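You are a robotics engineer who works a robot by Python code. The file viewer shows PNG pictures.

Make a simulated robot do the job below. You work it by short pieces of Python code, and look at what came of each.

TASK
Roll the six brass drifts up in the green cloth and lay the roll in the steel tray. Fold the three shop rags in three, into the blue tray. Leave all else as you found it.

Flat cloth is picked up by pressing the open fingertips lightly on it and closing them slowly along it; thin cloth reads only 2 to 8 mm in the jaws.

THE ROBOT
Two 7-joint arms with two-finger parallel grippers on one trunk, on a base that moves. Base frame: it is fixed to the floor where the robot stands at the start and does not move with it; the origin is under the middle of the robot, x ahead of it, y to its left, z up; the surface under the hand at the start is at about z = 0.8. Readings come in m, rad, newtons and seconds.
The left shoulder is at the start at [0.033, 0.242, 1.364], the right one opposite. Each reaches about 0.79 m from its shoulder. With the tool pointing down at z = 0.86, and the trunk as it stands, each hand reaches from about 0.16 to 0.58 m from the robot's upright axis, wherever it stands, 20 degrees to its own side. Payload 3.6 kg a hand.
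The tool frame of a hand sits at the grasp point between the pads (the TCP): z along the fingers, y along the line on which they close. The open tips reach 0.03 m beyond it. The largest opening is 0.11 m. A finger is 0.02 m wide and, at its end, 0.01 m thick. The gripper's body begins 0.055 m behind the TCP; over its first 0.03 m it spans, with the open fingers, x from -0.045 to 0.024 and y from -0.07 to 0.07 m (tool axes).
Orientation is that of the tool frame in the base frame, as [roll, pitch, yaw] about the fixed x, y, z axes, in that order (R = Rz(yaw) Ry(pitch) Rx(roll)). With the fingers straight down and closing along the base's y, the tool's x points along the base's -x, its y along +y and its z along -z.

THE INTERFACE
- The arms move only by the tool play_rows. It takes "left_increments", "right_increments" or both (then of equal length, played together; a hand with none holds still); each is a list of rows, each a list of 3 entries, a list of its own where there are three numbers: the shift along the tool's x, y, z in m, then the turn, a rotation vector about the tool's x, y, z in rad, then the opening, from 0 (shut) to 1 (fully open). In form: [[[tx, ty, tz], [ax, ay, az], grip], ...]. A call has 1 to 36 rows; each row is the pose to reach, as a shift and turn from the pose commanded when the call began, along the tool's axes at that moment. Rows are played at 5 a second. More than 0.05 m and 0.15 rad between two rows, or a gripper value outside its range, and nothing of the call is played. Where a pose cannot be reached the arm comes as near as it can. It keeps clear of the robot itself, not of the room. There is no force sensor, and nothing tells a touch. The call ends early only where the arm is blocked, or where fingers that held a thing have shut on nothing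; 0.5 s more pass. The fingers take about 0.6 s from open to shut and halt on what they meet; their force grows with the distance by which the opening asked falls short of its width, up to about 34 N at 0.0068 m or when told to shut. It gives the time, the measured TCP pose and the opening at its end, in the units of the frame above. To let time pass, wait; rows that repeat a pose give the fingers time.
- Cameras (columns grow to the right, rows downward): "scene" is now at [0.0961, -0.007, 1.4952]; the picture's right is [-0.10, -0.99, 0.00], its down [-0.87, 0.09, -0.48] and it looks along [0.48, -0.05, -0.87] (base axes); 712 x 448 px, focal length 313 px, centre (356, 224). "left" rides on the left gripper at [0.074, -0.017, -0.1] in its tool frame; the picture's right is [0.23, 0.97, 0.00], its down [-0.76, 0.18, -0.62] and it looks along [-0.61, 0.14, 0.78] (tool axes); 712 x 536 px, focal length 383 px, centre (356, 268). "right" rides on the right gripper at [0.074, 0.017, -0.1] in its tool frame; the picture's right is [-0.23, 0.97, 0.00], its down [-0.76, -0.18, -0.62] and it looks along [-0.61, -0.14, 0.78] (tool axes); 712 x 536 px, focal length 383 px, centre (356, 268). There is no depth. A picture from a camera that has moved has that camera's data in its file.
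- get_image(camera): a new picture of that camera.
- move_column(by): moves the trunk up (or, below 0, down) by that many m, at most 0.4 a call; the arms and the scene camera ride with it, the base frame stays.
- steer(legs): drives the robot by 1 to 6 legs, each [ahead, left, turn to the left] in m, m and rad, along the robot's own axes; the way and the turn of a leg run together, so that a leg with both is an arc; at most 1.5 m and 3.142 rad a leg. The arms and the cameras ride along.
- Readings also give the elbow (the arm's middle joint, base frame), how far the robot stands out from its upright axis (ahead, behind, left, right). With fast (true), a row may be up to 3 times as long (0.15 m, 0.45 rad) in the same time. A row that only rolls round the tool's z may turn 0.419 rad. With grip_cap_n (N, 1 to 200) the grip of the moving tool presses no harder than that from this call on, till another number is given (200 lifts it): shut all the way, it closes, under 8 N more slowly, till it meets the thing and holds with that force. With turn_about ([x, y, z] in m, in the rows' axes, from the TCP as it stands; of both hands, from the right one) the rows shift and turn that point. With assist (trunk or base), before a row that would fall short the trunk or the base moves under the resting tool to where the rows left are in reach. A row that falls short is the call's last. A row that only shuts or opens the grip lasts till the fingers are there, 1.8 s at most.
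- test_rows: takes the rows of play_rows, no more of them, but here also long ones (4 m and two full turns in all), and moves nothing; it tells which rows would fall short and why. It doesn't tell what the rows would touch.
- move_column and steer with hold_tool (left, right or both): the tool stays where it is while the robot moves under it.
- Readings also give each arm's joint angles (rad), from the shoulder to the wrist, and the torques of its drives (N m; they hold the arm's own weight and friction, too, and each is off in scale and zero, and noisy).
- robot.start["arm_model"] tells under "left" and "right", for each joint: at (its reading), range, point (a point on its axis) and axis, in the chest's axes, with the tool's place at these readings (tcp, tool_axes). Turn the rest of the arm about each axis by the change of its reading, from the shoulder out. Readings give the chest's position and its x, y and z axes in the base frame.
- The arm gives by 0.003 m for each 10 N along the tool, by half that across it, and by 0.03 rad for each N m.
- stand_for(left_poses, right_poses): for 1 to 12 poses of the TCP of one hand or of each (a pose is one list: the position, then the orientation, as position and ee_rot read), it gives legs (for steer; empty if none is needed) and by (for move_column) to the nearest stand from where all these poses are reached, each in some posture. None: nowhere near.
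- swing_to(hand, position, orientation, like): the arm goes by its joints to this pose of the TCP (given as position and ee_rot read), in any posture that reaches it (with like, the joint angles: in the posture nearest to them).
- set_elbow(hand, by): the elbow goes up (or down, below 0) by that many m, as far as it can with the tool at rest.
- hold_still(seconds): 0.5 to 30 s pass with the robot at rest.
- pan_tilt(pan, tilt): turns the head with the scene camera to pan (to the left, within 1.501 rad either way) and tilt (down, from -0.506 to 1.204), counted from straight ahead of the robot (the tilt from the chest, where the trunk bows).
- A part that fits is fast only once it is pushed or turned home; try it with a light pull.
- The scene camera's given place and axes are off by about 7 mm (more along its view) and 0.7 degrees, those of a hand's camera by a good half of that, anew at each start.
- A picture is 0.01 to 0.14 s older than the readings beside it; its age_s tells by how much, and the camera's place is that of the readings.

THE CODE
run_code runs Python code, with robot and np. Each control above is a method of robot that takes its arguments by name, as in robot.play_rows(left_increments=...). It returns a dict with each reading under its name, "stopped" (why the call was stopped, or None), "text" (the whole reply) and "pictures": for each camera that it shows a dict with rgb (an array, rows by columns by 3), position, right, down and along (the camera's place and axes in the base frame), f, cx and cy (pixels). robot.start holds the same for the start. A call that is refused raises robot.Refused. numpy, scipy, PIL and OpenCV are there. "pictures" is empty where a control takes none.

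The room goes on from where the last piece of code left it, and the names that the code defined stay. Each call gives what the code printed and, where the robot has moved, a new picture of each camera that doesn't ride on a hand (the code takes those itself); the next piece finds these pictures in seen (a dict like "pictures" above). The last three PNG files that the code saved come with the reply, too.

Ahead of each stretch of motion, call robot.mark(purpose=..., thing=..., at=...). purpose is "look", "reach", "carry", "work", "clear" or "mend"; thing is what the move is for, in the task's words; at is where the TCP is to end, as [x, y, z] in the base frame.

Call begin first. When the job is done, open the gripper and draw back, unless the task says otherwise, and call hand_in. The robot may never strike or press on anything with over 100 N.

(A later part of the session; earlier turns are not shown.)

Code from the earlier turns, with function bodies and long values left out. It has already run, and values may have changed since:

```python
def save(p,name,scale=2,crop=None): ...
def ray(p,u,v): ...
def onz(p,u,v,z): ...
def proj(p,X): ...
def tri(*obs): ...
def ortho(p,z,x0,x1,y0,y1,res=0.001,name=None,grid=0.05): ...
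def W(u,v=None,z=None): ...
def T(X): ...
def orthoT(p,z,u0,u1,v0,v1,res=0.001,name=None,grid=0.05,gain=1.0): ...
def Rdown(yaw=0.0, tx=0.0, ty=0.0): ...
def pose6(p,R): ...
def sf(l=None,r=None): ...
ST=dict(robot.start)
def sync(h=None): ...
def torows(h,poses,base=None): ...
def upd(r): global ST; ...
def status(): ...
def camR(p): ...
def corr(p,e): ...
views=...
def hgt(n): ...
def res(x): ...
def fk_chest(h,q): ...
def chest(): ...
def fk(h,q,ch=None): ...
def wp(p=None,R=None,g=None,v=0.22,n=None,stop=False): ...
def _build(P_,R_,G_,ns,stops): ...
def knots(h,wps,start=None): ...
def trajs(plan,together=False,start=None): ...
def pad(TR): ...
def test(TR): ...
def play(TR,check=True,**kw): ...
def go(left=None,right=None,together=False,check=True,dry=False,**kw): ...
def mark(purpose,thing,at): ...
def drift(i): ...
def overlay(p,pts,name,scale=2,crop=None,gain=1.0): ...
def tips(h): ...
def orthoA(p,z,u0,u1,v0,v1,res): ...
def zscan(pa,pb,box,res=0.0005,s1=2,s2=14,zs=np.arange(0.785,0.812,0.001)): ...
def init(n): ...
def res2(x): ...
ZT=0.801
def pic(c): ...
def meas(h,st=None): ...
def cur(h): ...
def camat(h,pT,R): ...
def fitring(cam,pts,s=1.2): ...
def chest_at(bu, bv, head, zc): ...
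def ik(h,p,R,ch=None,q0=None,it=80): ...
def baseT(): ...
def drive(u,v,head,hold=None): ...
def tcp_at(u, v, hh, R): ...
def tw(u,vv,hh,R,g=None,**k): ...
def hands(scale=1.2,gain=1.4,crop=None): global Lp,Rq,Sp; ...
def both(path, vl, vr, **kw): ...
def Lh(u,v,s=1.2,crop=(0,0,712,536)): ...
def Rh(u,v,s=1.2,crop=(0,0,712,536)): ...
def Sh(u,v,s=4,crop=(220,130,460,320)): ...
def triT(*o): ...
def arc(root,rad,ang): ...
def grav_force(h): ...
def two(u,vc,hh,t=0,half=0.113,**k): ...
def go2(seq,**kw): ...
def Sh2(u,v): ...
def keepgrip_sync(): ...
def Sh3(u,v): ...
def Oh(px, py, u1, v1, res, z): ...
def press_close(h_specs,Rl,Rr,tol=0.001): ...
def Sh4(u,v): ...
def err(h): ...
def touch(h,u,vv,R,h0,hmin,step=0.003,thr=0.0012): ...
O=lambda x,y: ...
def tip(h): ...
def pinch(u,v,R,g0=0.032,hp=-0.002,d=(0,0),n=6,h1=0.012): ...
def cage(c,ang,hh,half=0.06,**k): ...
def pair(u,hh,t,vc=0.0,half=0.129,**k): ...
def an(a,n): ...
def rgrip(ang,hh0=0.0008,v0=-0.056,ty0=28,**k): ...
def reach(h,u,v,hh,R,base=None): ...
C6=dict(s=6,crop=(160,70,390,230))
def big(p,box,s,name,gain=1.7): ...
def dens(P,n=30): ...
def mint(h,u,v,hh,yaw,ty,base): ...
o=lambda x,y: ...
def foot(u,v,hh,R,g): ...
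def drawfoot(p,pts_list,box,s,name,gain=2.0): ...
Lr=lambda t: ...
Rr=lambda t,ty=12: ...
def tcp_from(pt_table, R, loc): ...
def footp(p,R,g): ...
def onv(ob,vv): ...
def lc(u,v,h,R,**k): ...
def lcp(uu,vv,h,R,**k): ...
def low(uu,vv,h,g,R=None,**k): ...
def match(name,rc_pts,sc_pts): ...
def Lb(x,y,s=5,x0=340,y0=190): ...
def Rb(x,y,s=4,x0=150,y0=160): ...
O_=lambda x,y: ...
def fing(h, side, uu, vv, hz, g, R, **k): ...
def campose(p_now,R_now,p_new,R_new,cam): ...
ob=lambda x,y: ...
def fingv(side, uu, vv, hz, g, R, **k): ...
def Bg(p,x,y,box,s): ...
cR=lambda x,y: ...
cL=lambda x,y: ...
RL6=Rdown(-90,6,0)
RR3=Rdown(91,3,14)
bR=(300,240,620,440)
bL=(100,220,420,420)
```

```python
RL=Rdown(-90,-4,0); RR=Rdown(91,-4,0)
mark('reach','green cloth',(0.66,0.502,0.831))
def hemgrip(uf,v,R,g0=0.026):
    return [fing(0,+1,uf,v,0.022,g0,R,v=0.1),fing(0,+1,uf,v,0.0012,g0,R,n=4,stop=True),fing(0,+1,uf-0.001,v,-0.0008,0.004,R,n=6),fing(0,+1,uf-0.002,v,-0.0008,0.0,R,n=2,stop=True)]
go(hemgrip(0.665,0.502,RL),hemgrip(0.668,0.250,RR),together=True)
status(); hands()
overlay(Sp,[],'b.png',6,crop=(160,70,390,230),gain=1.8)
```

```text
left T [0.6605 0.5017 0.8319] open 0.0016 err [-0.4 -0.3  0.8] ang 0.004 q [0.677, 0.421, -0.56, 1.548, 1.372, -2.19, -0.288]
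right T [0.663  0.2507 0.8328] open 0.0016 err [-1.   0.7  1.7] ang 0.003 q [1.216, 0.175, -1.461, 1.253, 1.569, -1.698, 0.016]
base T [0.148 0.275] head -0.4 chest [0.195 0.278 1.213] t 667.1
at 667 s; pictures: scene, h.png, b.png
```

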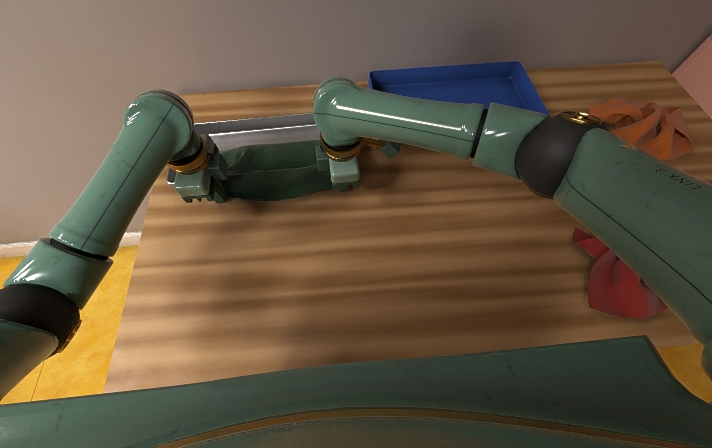

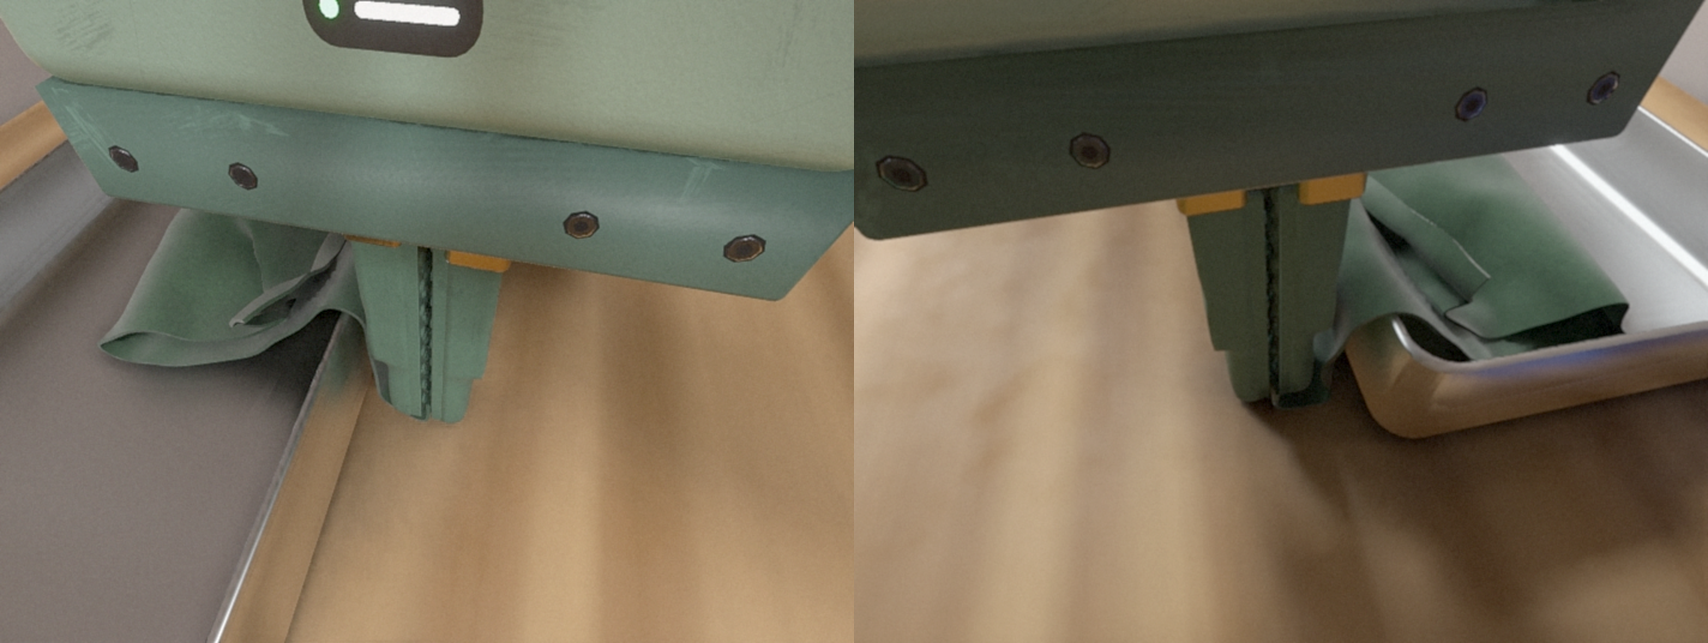

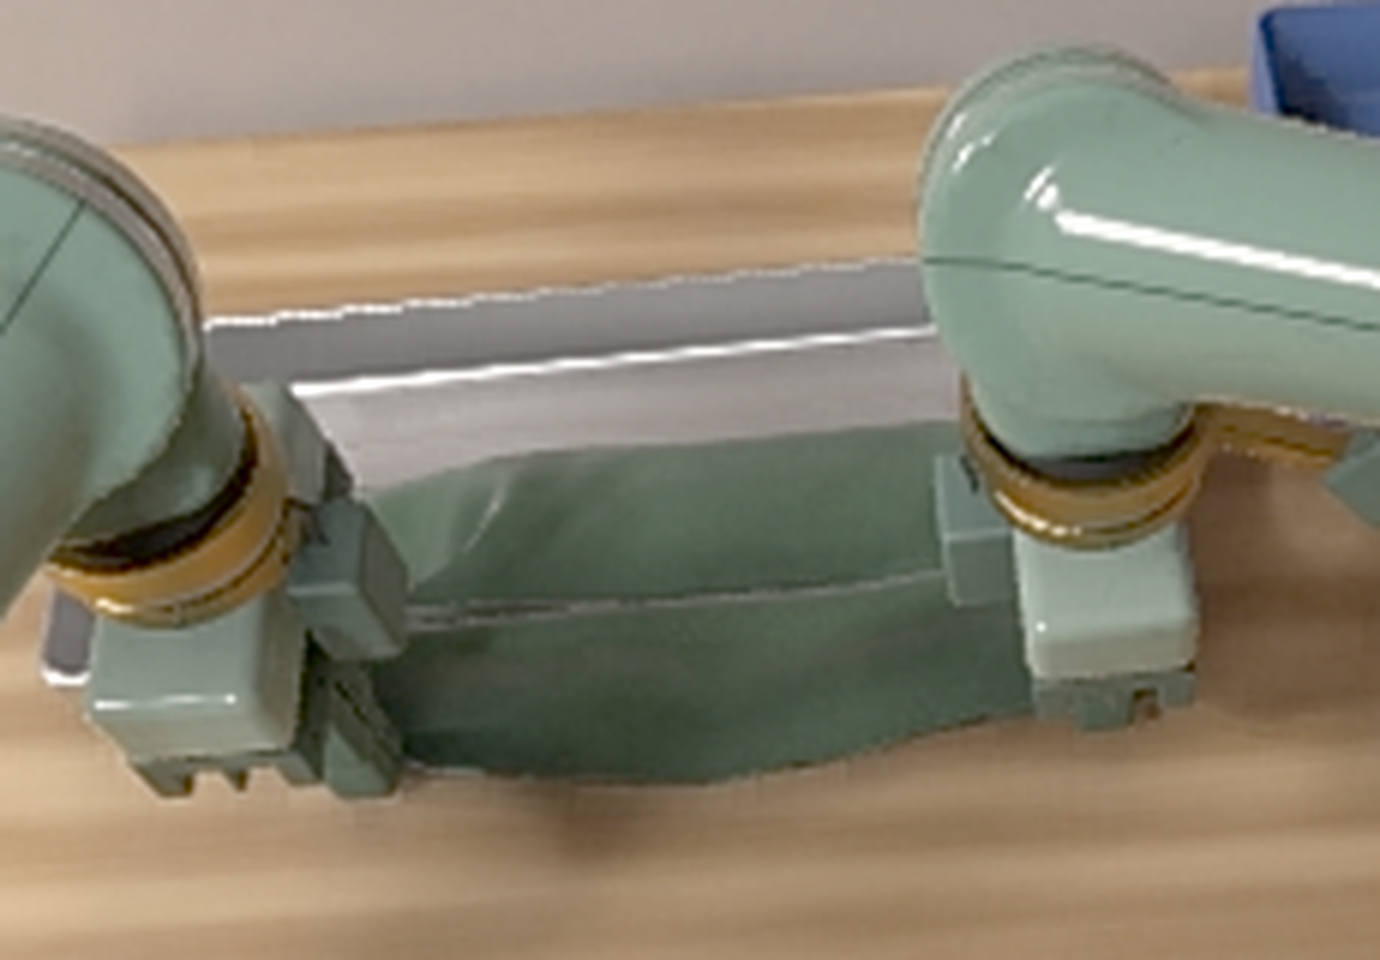

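```python
mark('work','green cloth',(0.787,0.508,0.852))
go2([(tw(0.662,0.503,0.04,Rdown(-90,-4,0),v=0.1),tw(0.665,0.251,0.04,Rdown(91,-4,3),v=0.1)),
     (tw(0.677,0.505,0.075,Rdown(-90,-2,0),v=0.1),tw(0.68,0.254,0.075,Rdown(91,-4,7),v=0.1)),
     (tw(0.715,0.507,0.093,Rdown(-90,0,0),v=0.1),tw(0.717,0.256,0.093,Rdown(91,-6,11),v=0.1)),
     (tw(0.758,0.508,0.087,Rdown(-90,-2,0),v=0.1),tw(0.76,0.258,0.087,Rdown(91,-12,14),v=0.1)),
     (tw(0.786,0.508,0.062,Rdown(-90,-6,0),v=0.08),tw(0.788,0.258,0.062,Rdown(91,-16,14),v=0.08)),
     (tw(0.793,0.508,0.04,Rdown(-90,-7,0),v=0.06),tw(0.795,0.258,0.04,Rdown(91,-17,14),v=0.06)),
     (tw(0.791,0.508,0.023,Rdown(-90,-7,0),v=0.05,stop=True),tw(0.793,0.258,0.023,Rdown(91,-17,14),v=0.05,stop=True))])
status(); hands()
overlay(Sp,[],'b.png',6,crop=(160,70,390,230),gain=1.8)
```

```text
left T [0.788  0.5077 0.8551] open 0.0016 err [ 0.7 -0.3  0.4] ang 0.003 q [1.077, 0.236, -0.628, 0.843, 1.169, -1.827, -0.714]
right T [0.7844 0.2511 0.8549] open 0.0016 err [-0.1  0.4 -0.2] ang 0.003 q [1.229, 0.084, -1.248, 0.84, 1.395, -1.264, -0.572]
base T [0.148 0.275] head -0.4 chest [0.196 0.278 1.213] t 671.2
at 671 s; pictures: scene, h.png, b.png
```

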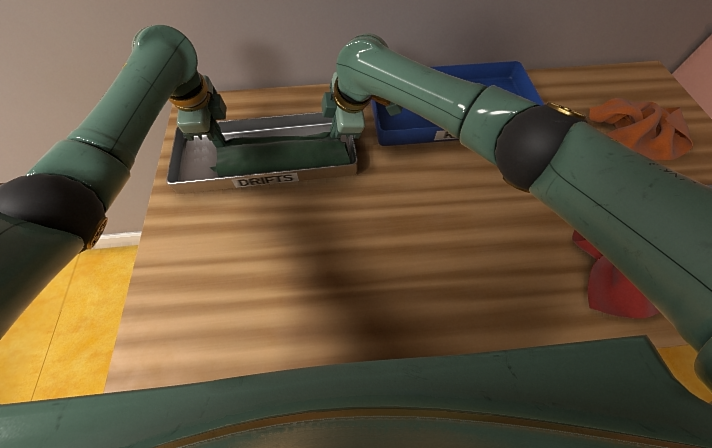

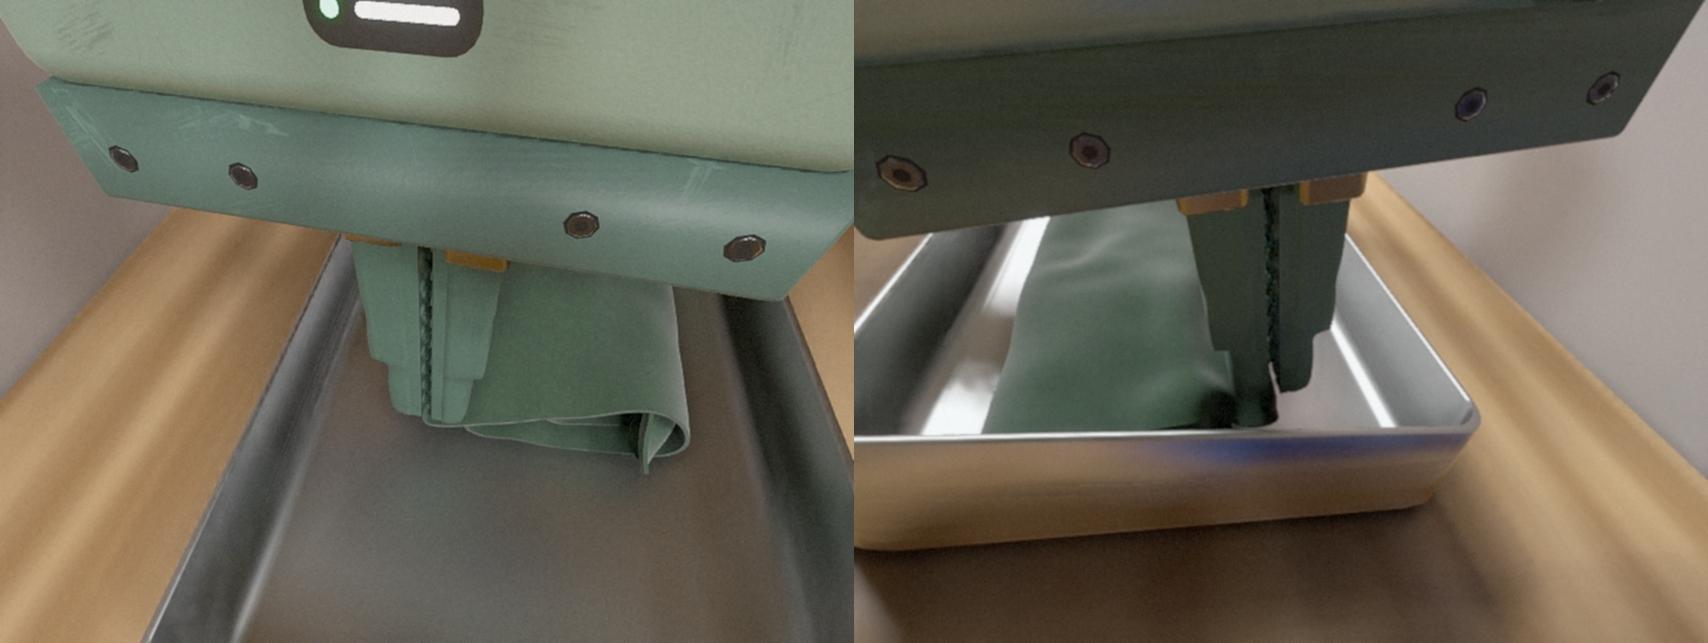

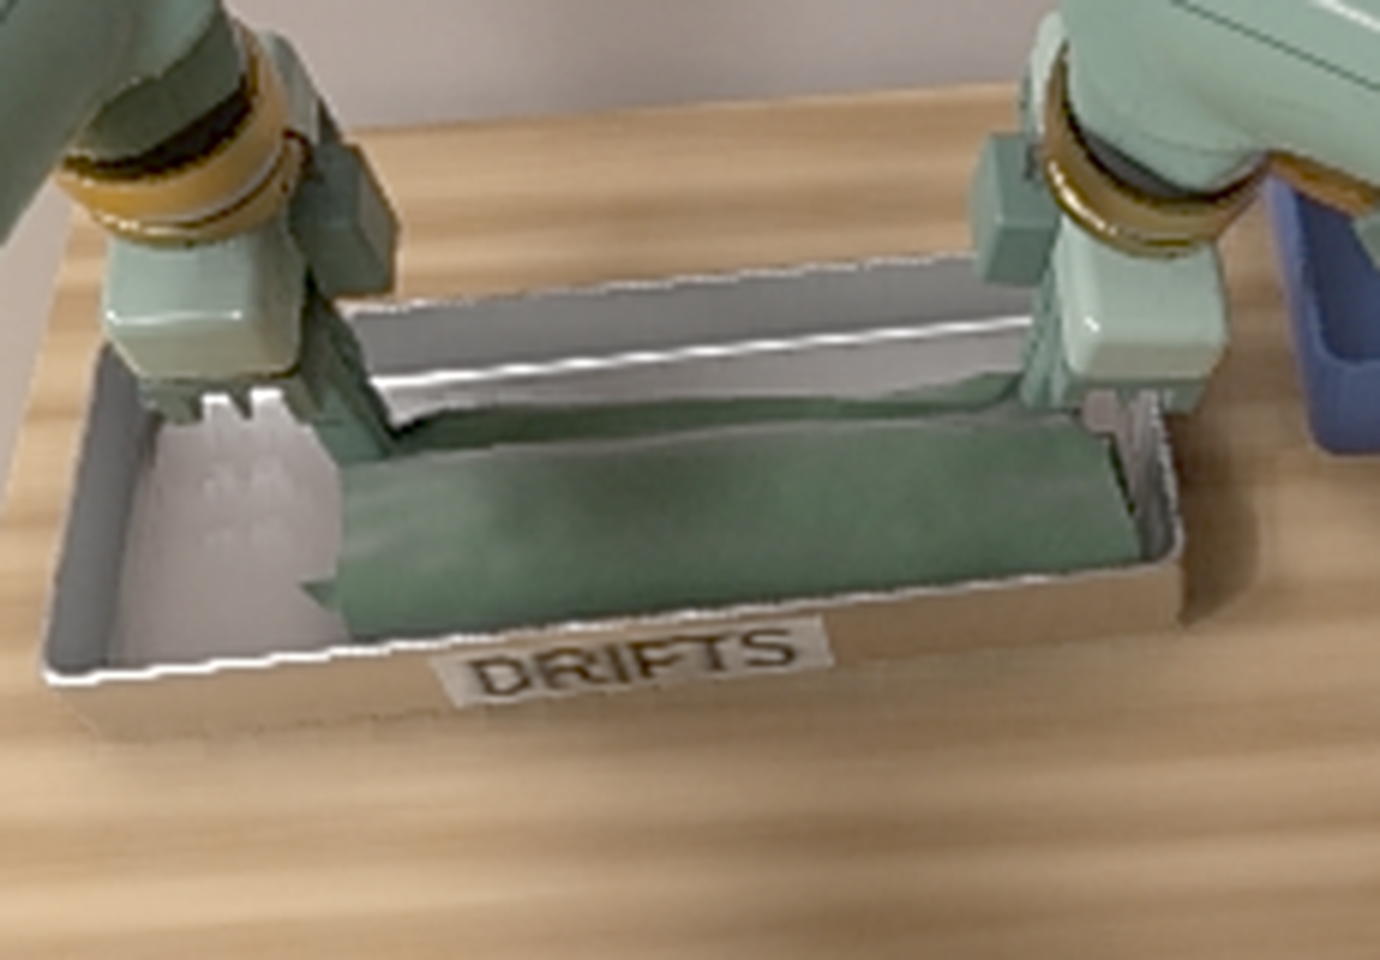

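```python
mark('work','green cloth',(0.79,0.508,0.841))
go2([(tw(0.794,0.509,0.009,Rdown(-90,-7,0),n=4,stop=True),tw(0.796,0.258,0.009,Rdown(91,-17,14),n=4,stop=True))])
status(); hands()
overlay(Sp,[],'b.png',6,crop=(160,70,390,230),gain=1.8)
big(Lp,(310,220,630,420),4.5,'d.png',gain=1.8)
```

```text
left T [0.7908 0.5082 0.8408] open 0.0016 err [ 0.4 -0.8  0.1] ang 0.003 q [1.087, 0.216, -0.641, 0.764, 1.138, -1.752, -0.77]
right T [0.7873 0.251  0.8407] open 0.0016 err [-0.2  0.2 -0.4] ang 0.003 q [1.216, 0.052, -1.243, 0.761, 1.384, -1.218, -0.63]
base T [0.148 0.275] head -0.4 chest [0.196 0.278 1.213] t 672.3
at 672 s; pictures: scene, h.png, b.png, d.png
```

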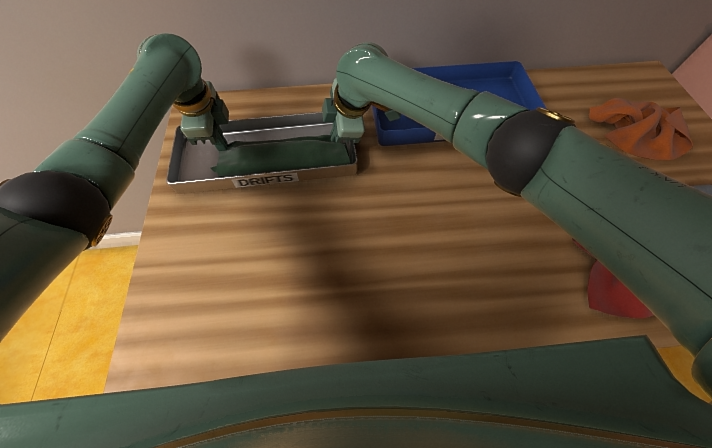

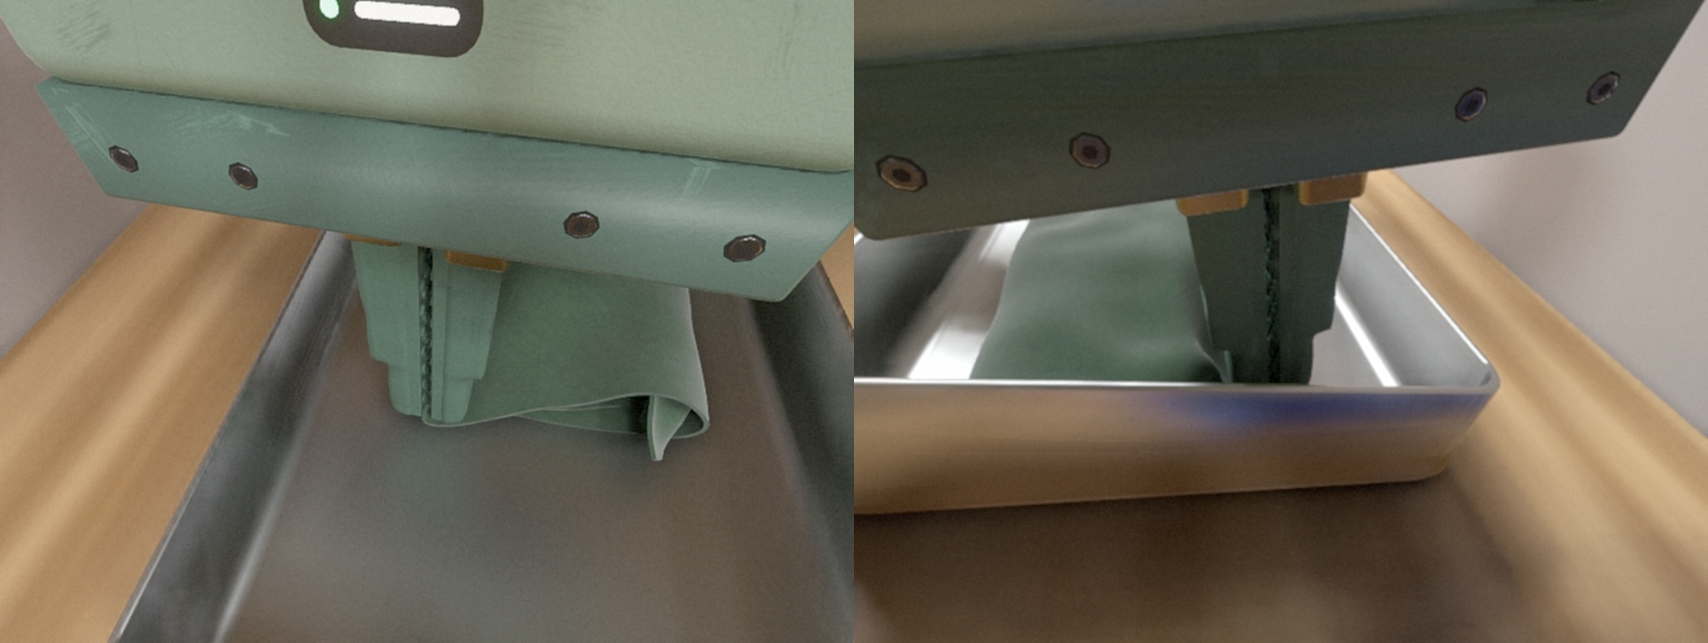

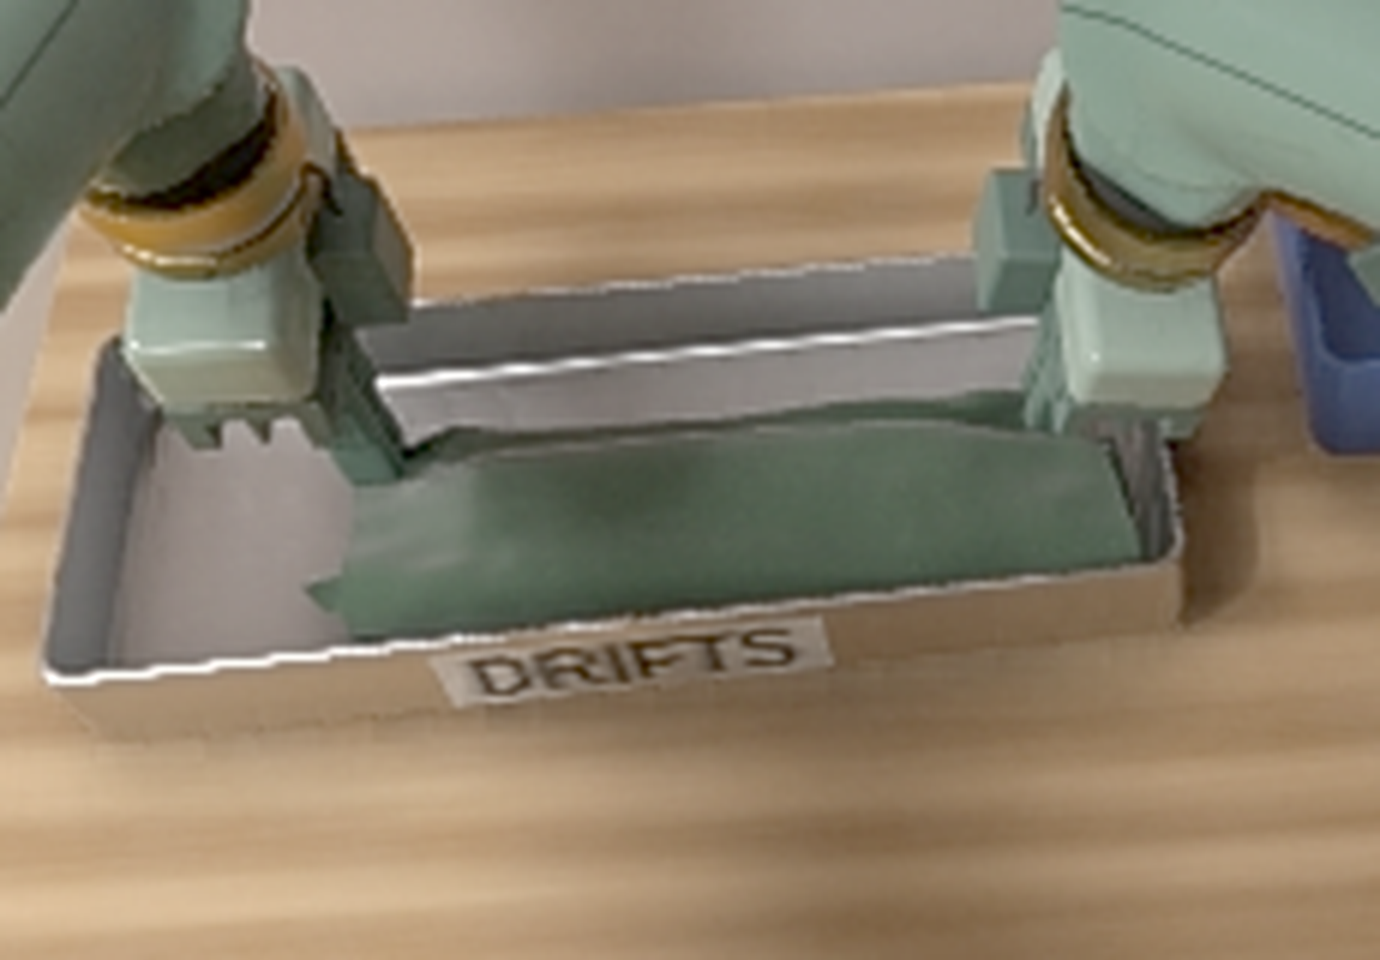

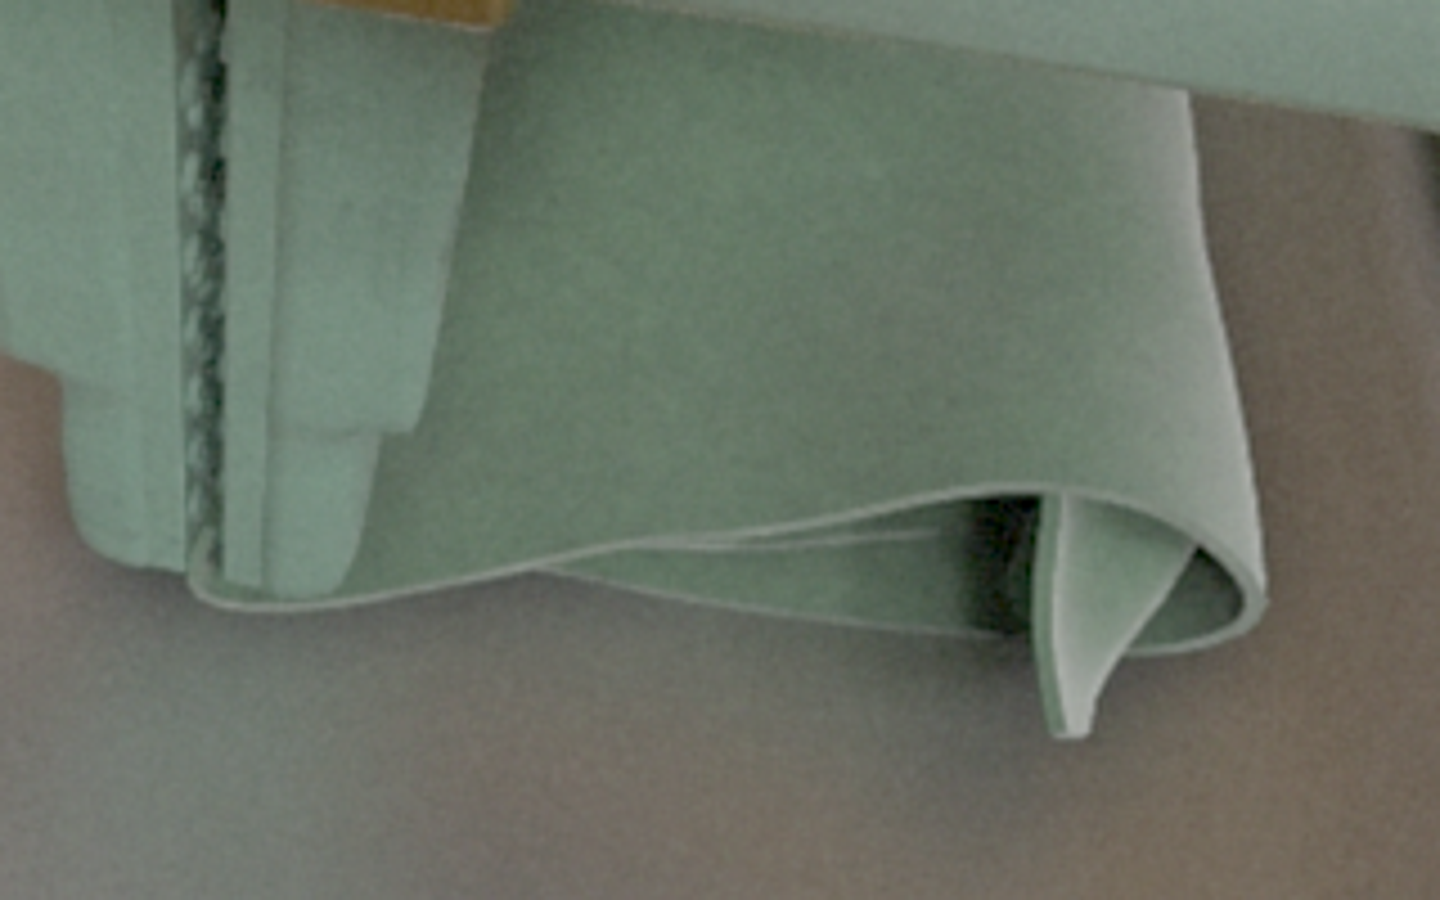

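```python
bL=(310,220,630,420)
for nm,(x,y) in dict(loop=(1268,600),top=(1030,488),bottom=(1150,655),inner=(540,568),grip=(200,590)).items():
    print(nm,np.round(onv(Bg(Lp,x,y,bL,4.5),0.512),4))
def hz(o,h):
    X=T(onz(o[0],o[1],o[2],ZT+h)); return X[:2].round(4)
for o in (Lh(690,290),Lh(700,360),Rh(975,375),Rh(1000,310),Rh(1015,250),Rh(1030,220)):
    print([hz(o,h) for h in (0.012,0.02,0.028)])
```

```text
loop [0.7154 0.512  0.0185]
top [0.7339 0.512  0.0292]
bottom [0.7204 0.512  0.0078]
inner [0.7673 0.512  0.0073]
grip [ 0.7989  0.512  -0.0068]
[array([0.7124, 0.4547]), array([0.7156, 0.4628]), array([0.7187, 0.4709])]
[array([0.7128, 0.4855]), array([0.716 , 0.4917]), array([0.7191, 0.4978])]
[array([0.7173, 0.2522]), array([0.7205, 0.2438]), array([0.7238, 0.2353])]
[array([0.7159, 0.2809]), array([0.7193, 0.27  ]), array([0.7226, 0.2591])]
[array([0.7116, 0.3182]), array([0.7154, 0.3042]), array([0.7191, 0.2901])]
[array([0.7113, 0.3439]), array([0.7151, 0.3277]), array([0.7188, 0.3115])]
at 672 s; pictures: none, as the robot has not moved
```

```python
RL=Rdown(-90,-7,0); RR=Rdown(91,-17,14)
mark('clear','green cloth',(0.77,0.53,0.92))
go2([(tw(0.788,0.510,0.008,RL,n=2,stop=True),tw(0.790,0.257,0.008,RR,n=2,stop=True)),
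     (tw(0.795,0.510,0.009,RL,g=0.018,n=2),tw(0.797,0.257,0.0105,RR,g=0.018,n=2)),
     (tw(0.792,0.518,0.032,RL,n=2),tw(0.790,0.252,0.034,RR,n=2)),
     (tw(0.765,0.54,0.085,Rdown(-90,-5,-6),v=0.15,stop=True),tw(0.762,0.225,0.09,Rdown(91,-12,18),v=0.15,stop=True))])
status(); hands()
overlay(Sp,[],'b.png',6,crop=(160,70,390,230),gain=1.8)
```

```text
left T [0.7631 0.5428 0.9176] open 0.0183 err [ 0.7 -0.3 -0.1] ang 0.002 q [1.035, 0.372, -0.489, 1.108, 1.468, -2.161, -0.559]
right T [0.756  0.2164 0.9233] open 0.0183 err [-0.1  0.7  0.4] ang 0.002 q [1.274, 0.305, -1.203, 1.19, 1.625, -1.492, -0.407]
base T [0.148 0.275] head -0.4 chest [0.195 0.278 1.214] t 674.7
at 675 s; pictures: scene, h.png, b.png
```

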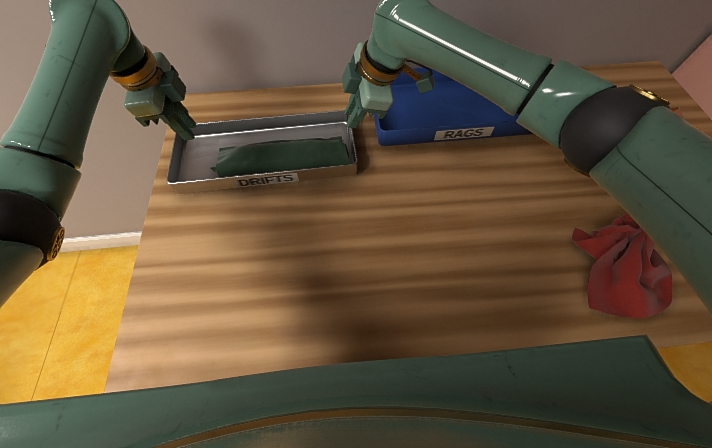

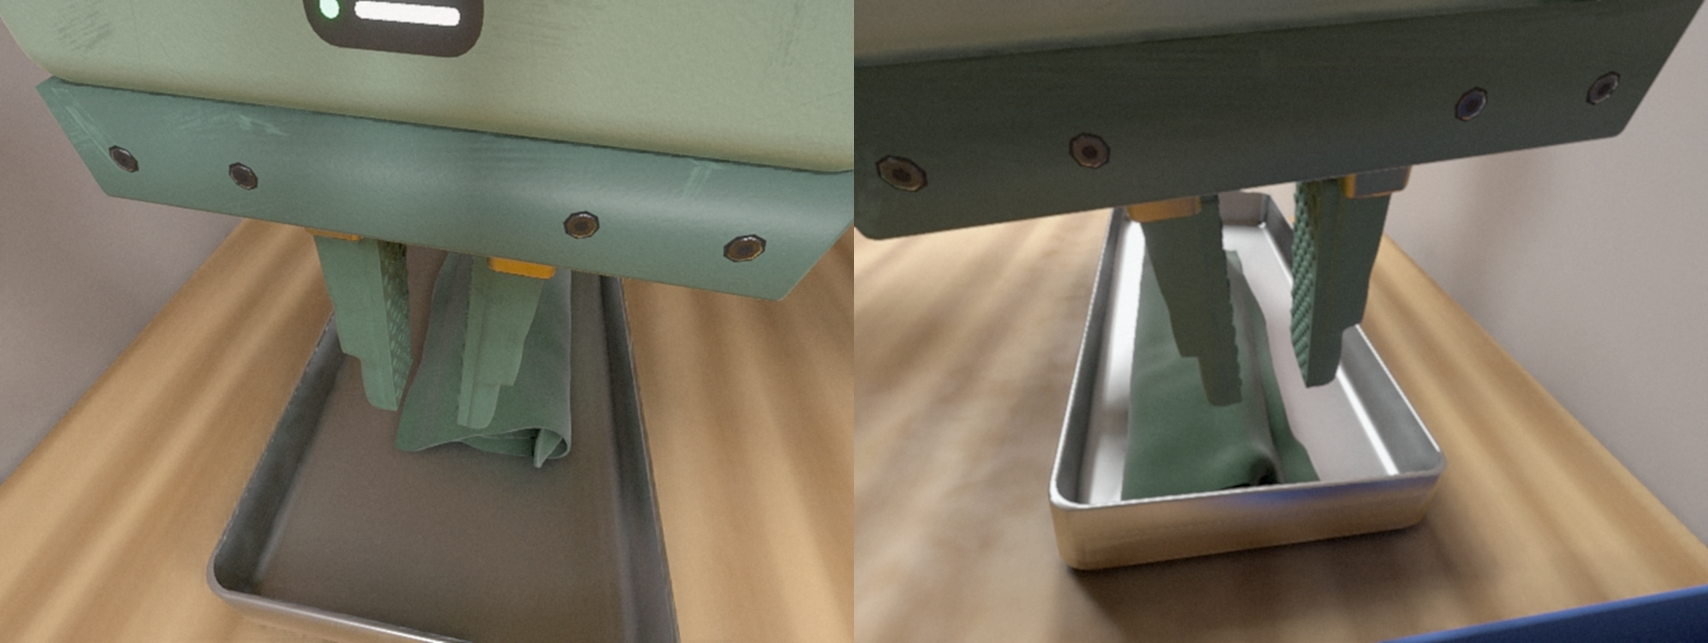

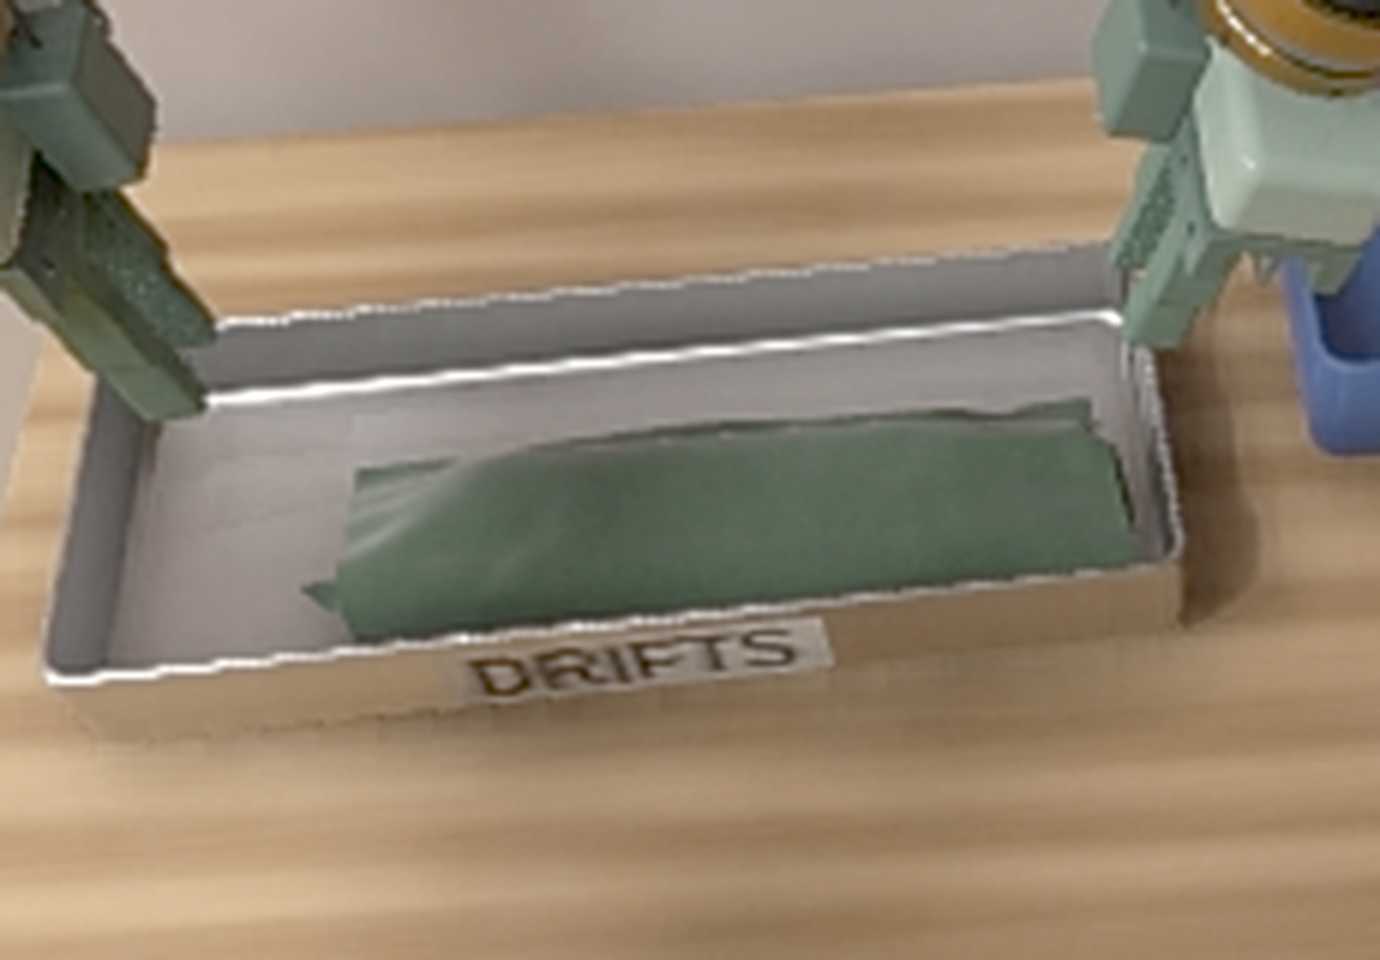

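```python
big(Rq,(180,180,460,440),5,'c.png',gain=2.0)
big(Lp,(290,190,530,420),5,'d.png',gain=1.8)
orthoT(Sp,ZT+0.005,0.28,1.0,-0.66,0.66,0.001,'e.png',grid=0.05,gain=1.6)
```

```text
at 675 s; pictures: c.png, d.png, e.png
```

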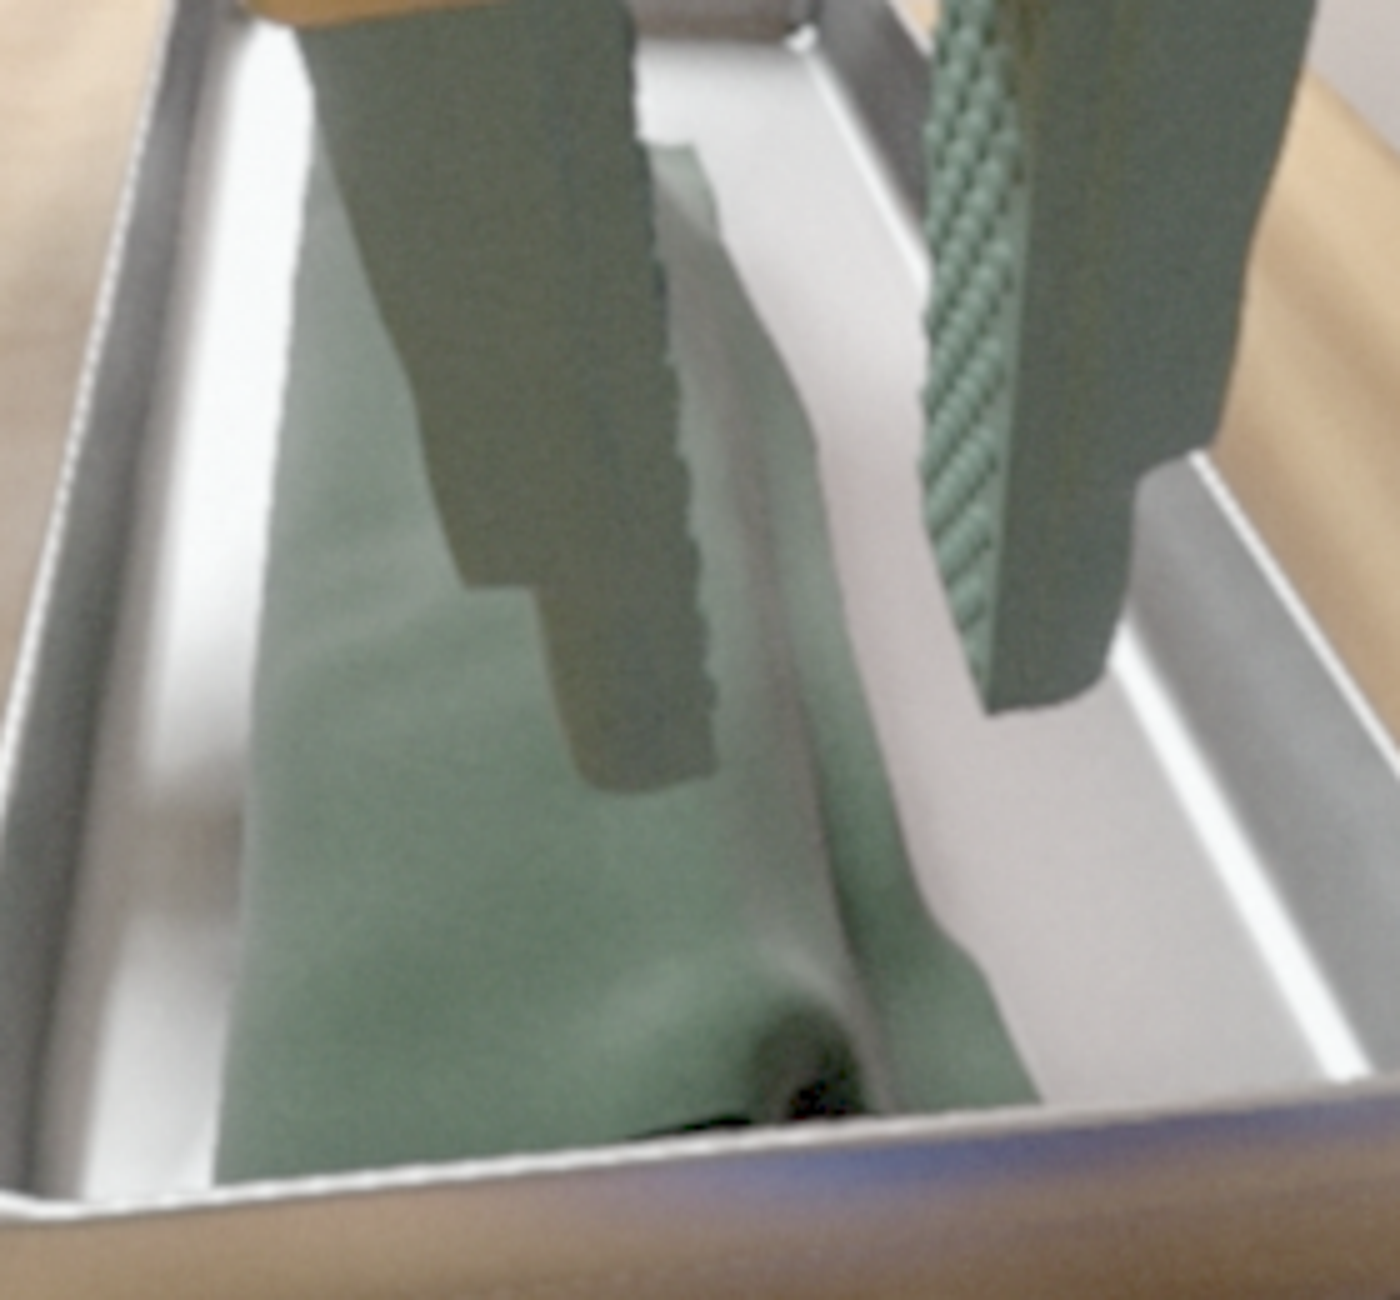

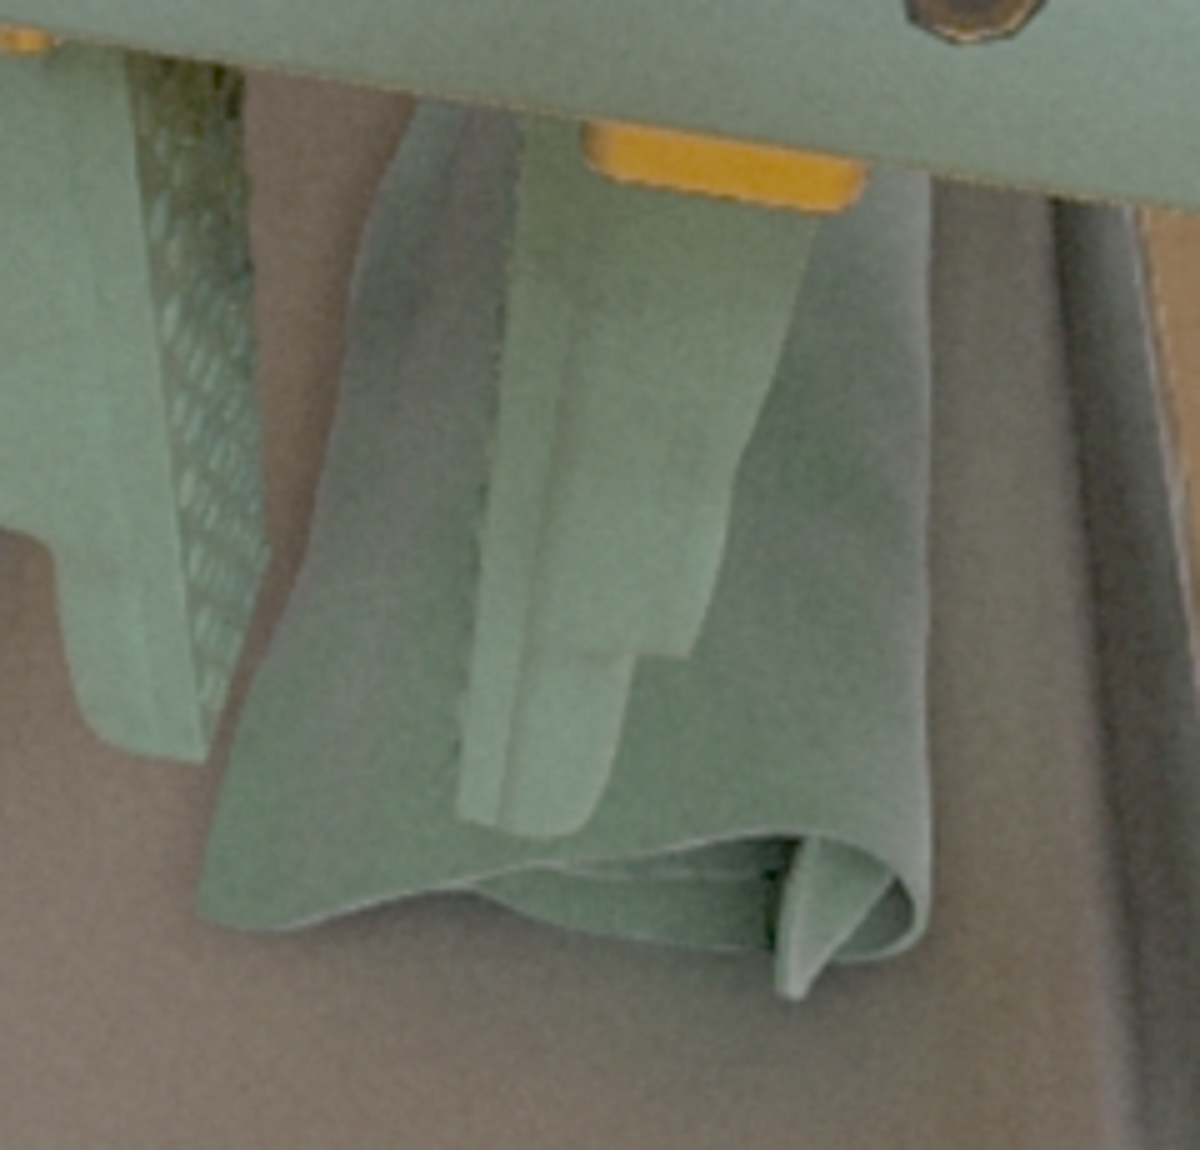

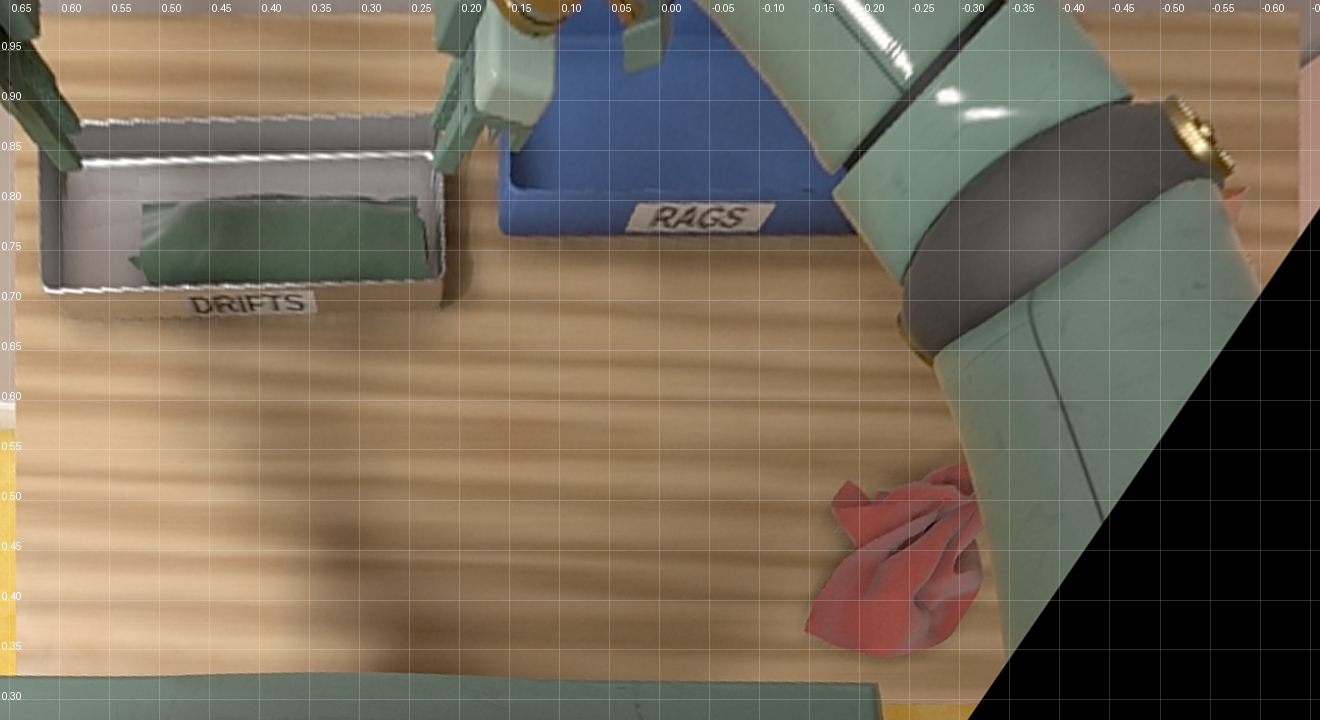

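```python
S0=robot.start['pictures']['scene']
print(T(S0['position']).round(3), type(views), len(views) if hasattr(views,'__len__') else '')
orthoT(S0,ZT+0.01,0.3,0.92,-0.66,-0.08,0.0005,'e.png',grid=0.05,gain=1.6)
overlay(S0,[],'b.png',2,gain=1.4)
print(ST['head pan, tilt'],ST['stands out'],ST['trunk travel left (down, up)'])
try:
    for k,v_ in (views.items() if isinstance(views,dict) else enumerate(views)): print(k,type(v_))
except Exception as e: print(e)
```

```text
[0.094 0.023 1.495] <class 'dict'> 11
[-0.103, 1.065] [0.66, 0.29, 0.41, 0.38] [-0.327, 0.436]
S0 <class 'tuple'>
S1 <class 'tuple'>
L0 <class 'tuple'>
L1 <class 'tuple'>
R0 <class 'tuple'>
R1 <class 'tuple'>
S3 <class 'tuple'>
L2 <class 'tuple'>
L4 <class 'tuple'>
R2 <class 'tuple'>
R3 <class 'tuple'>
at 675 s; pictures: e.png, b.png
```

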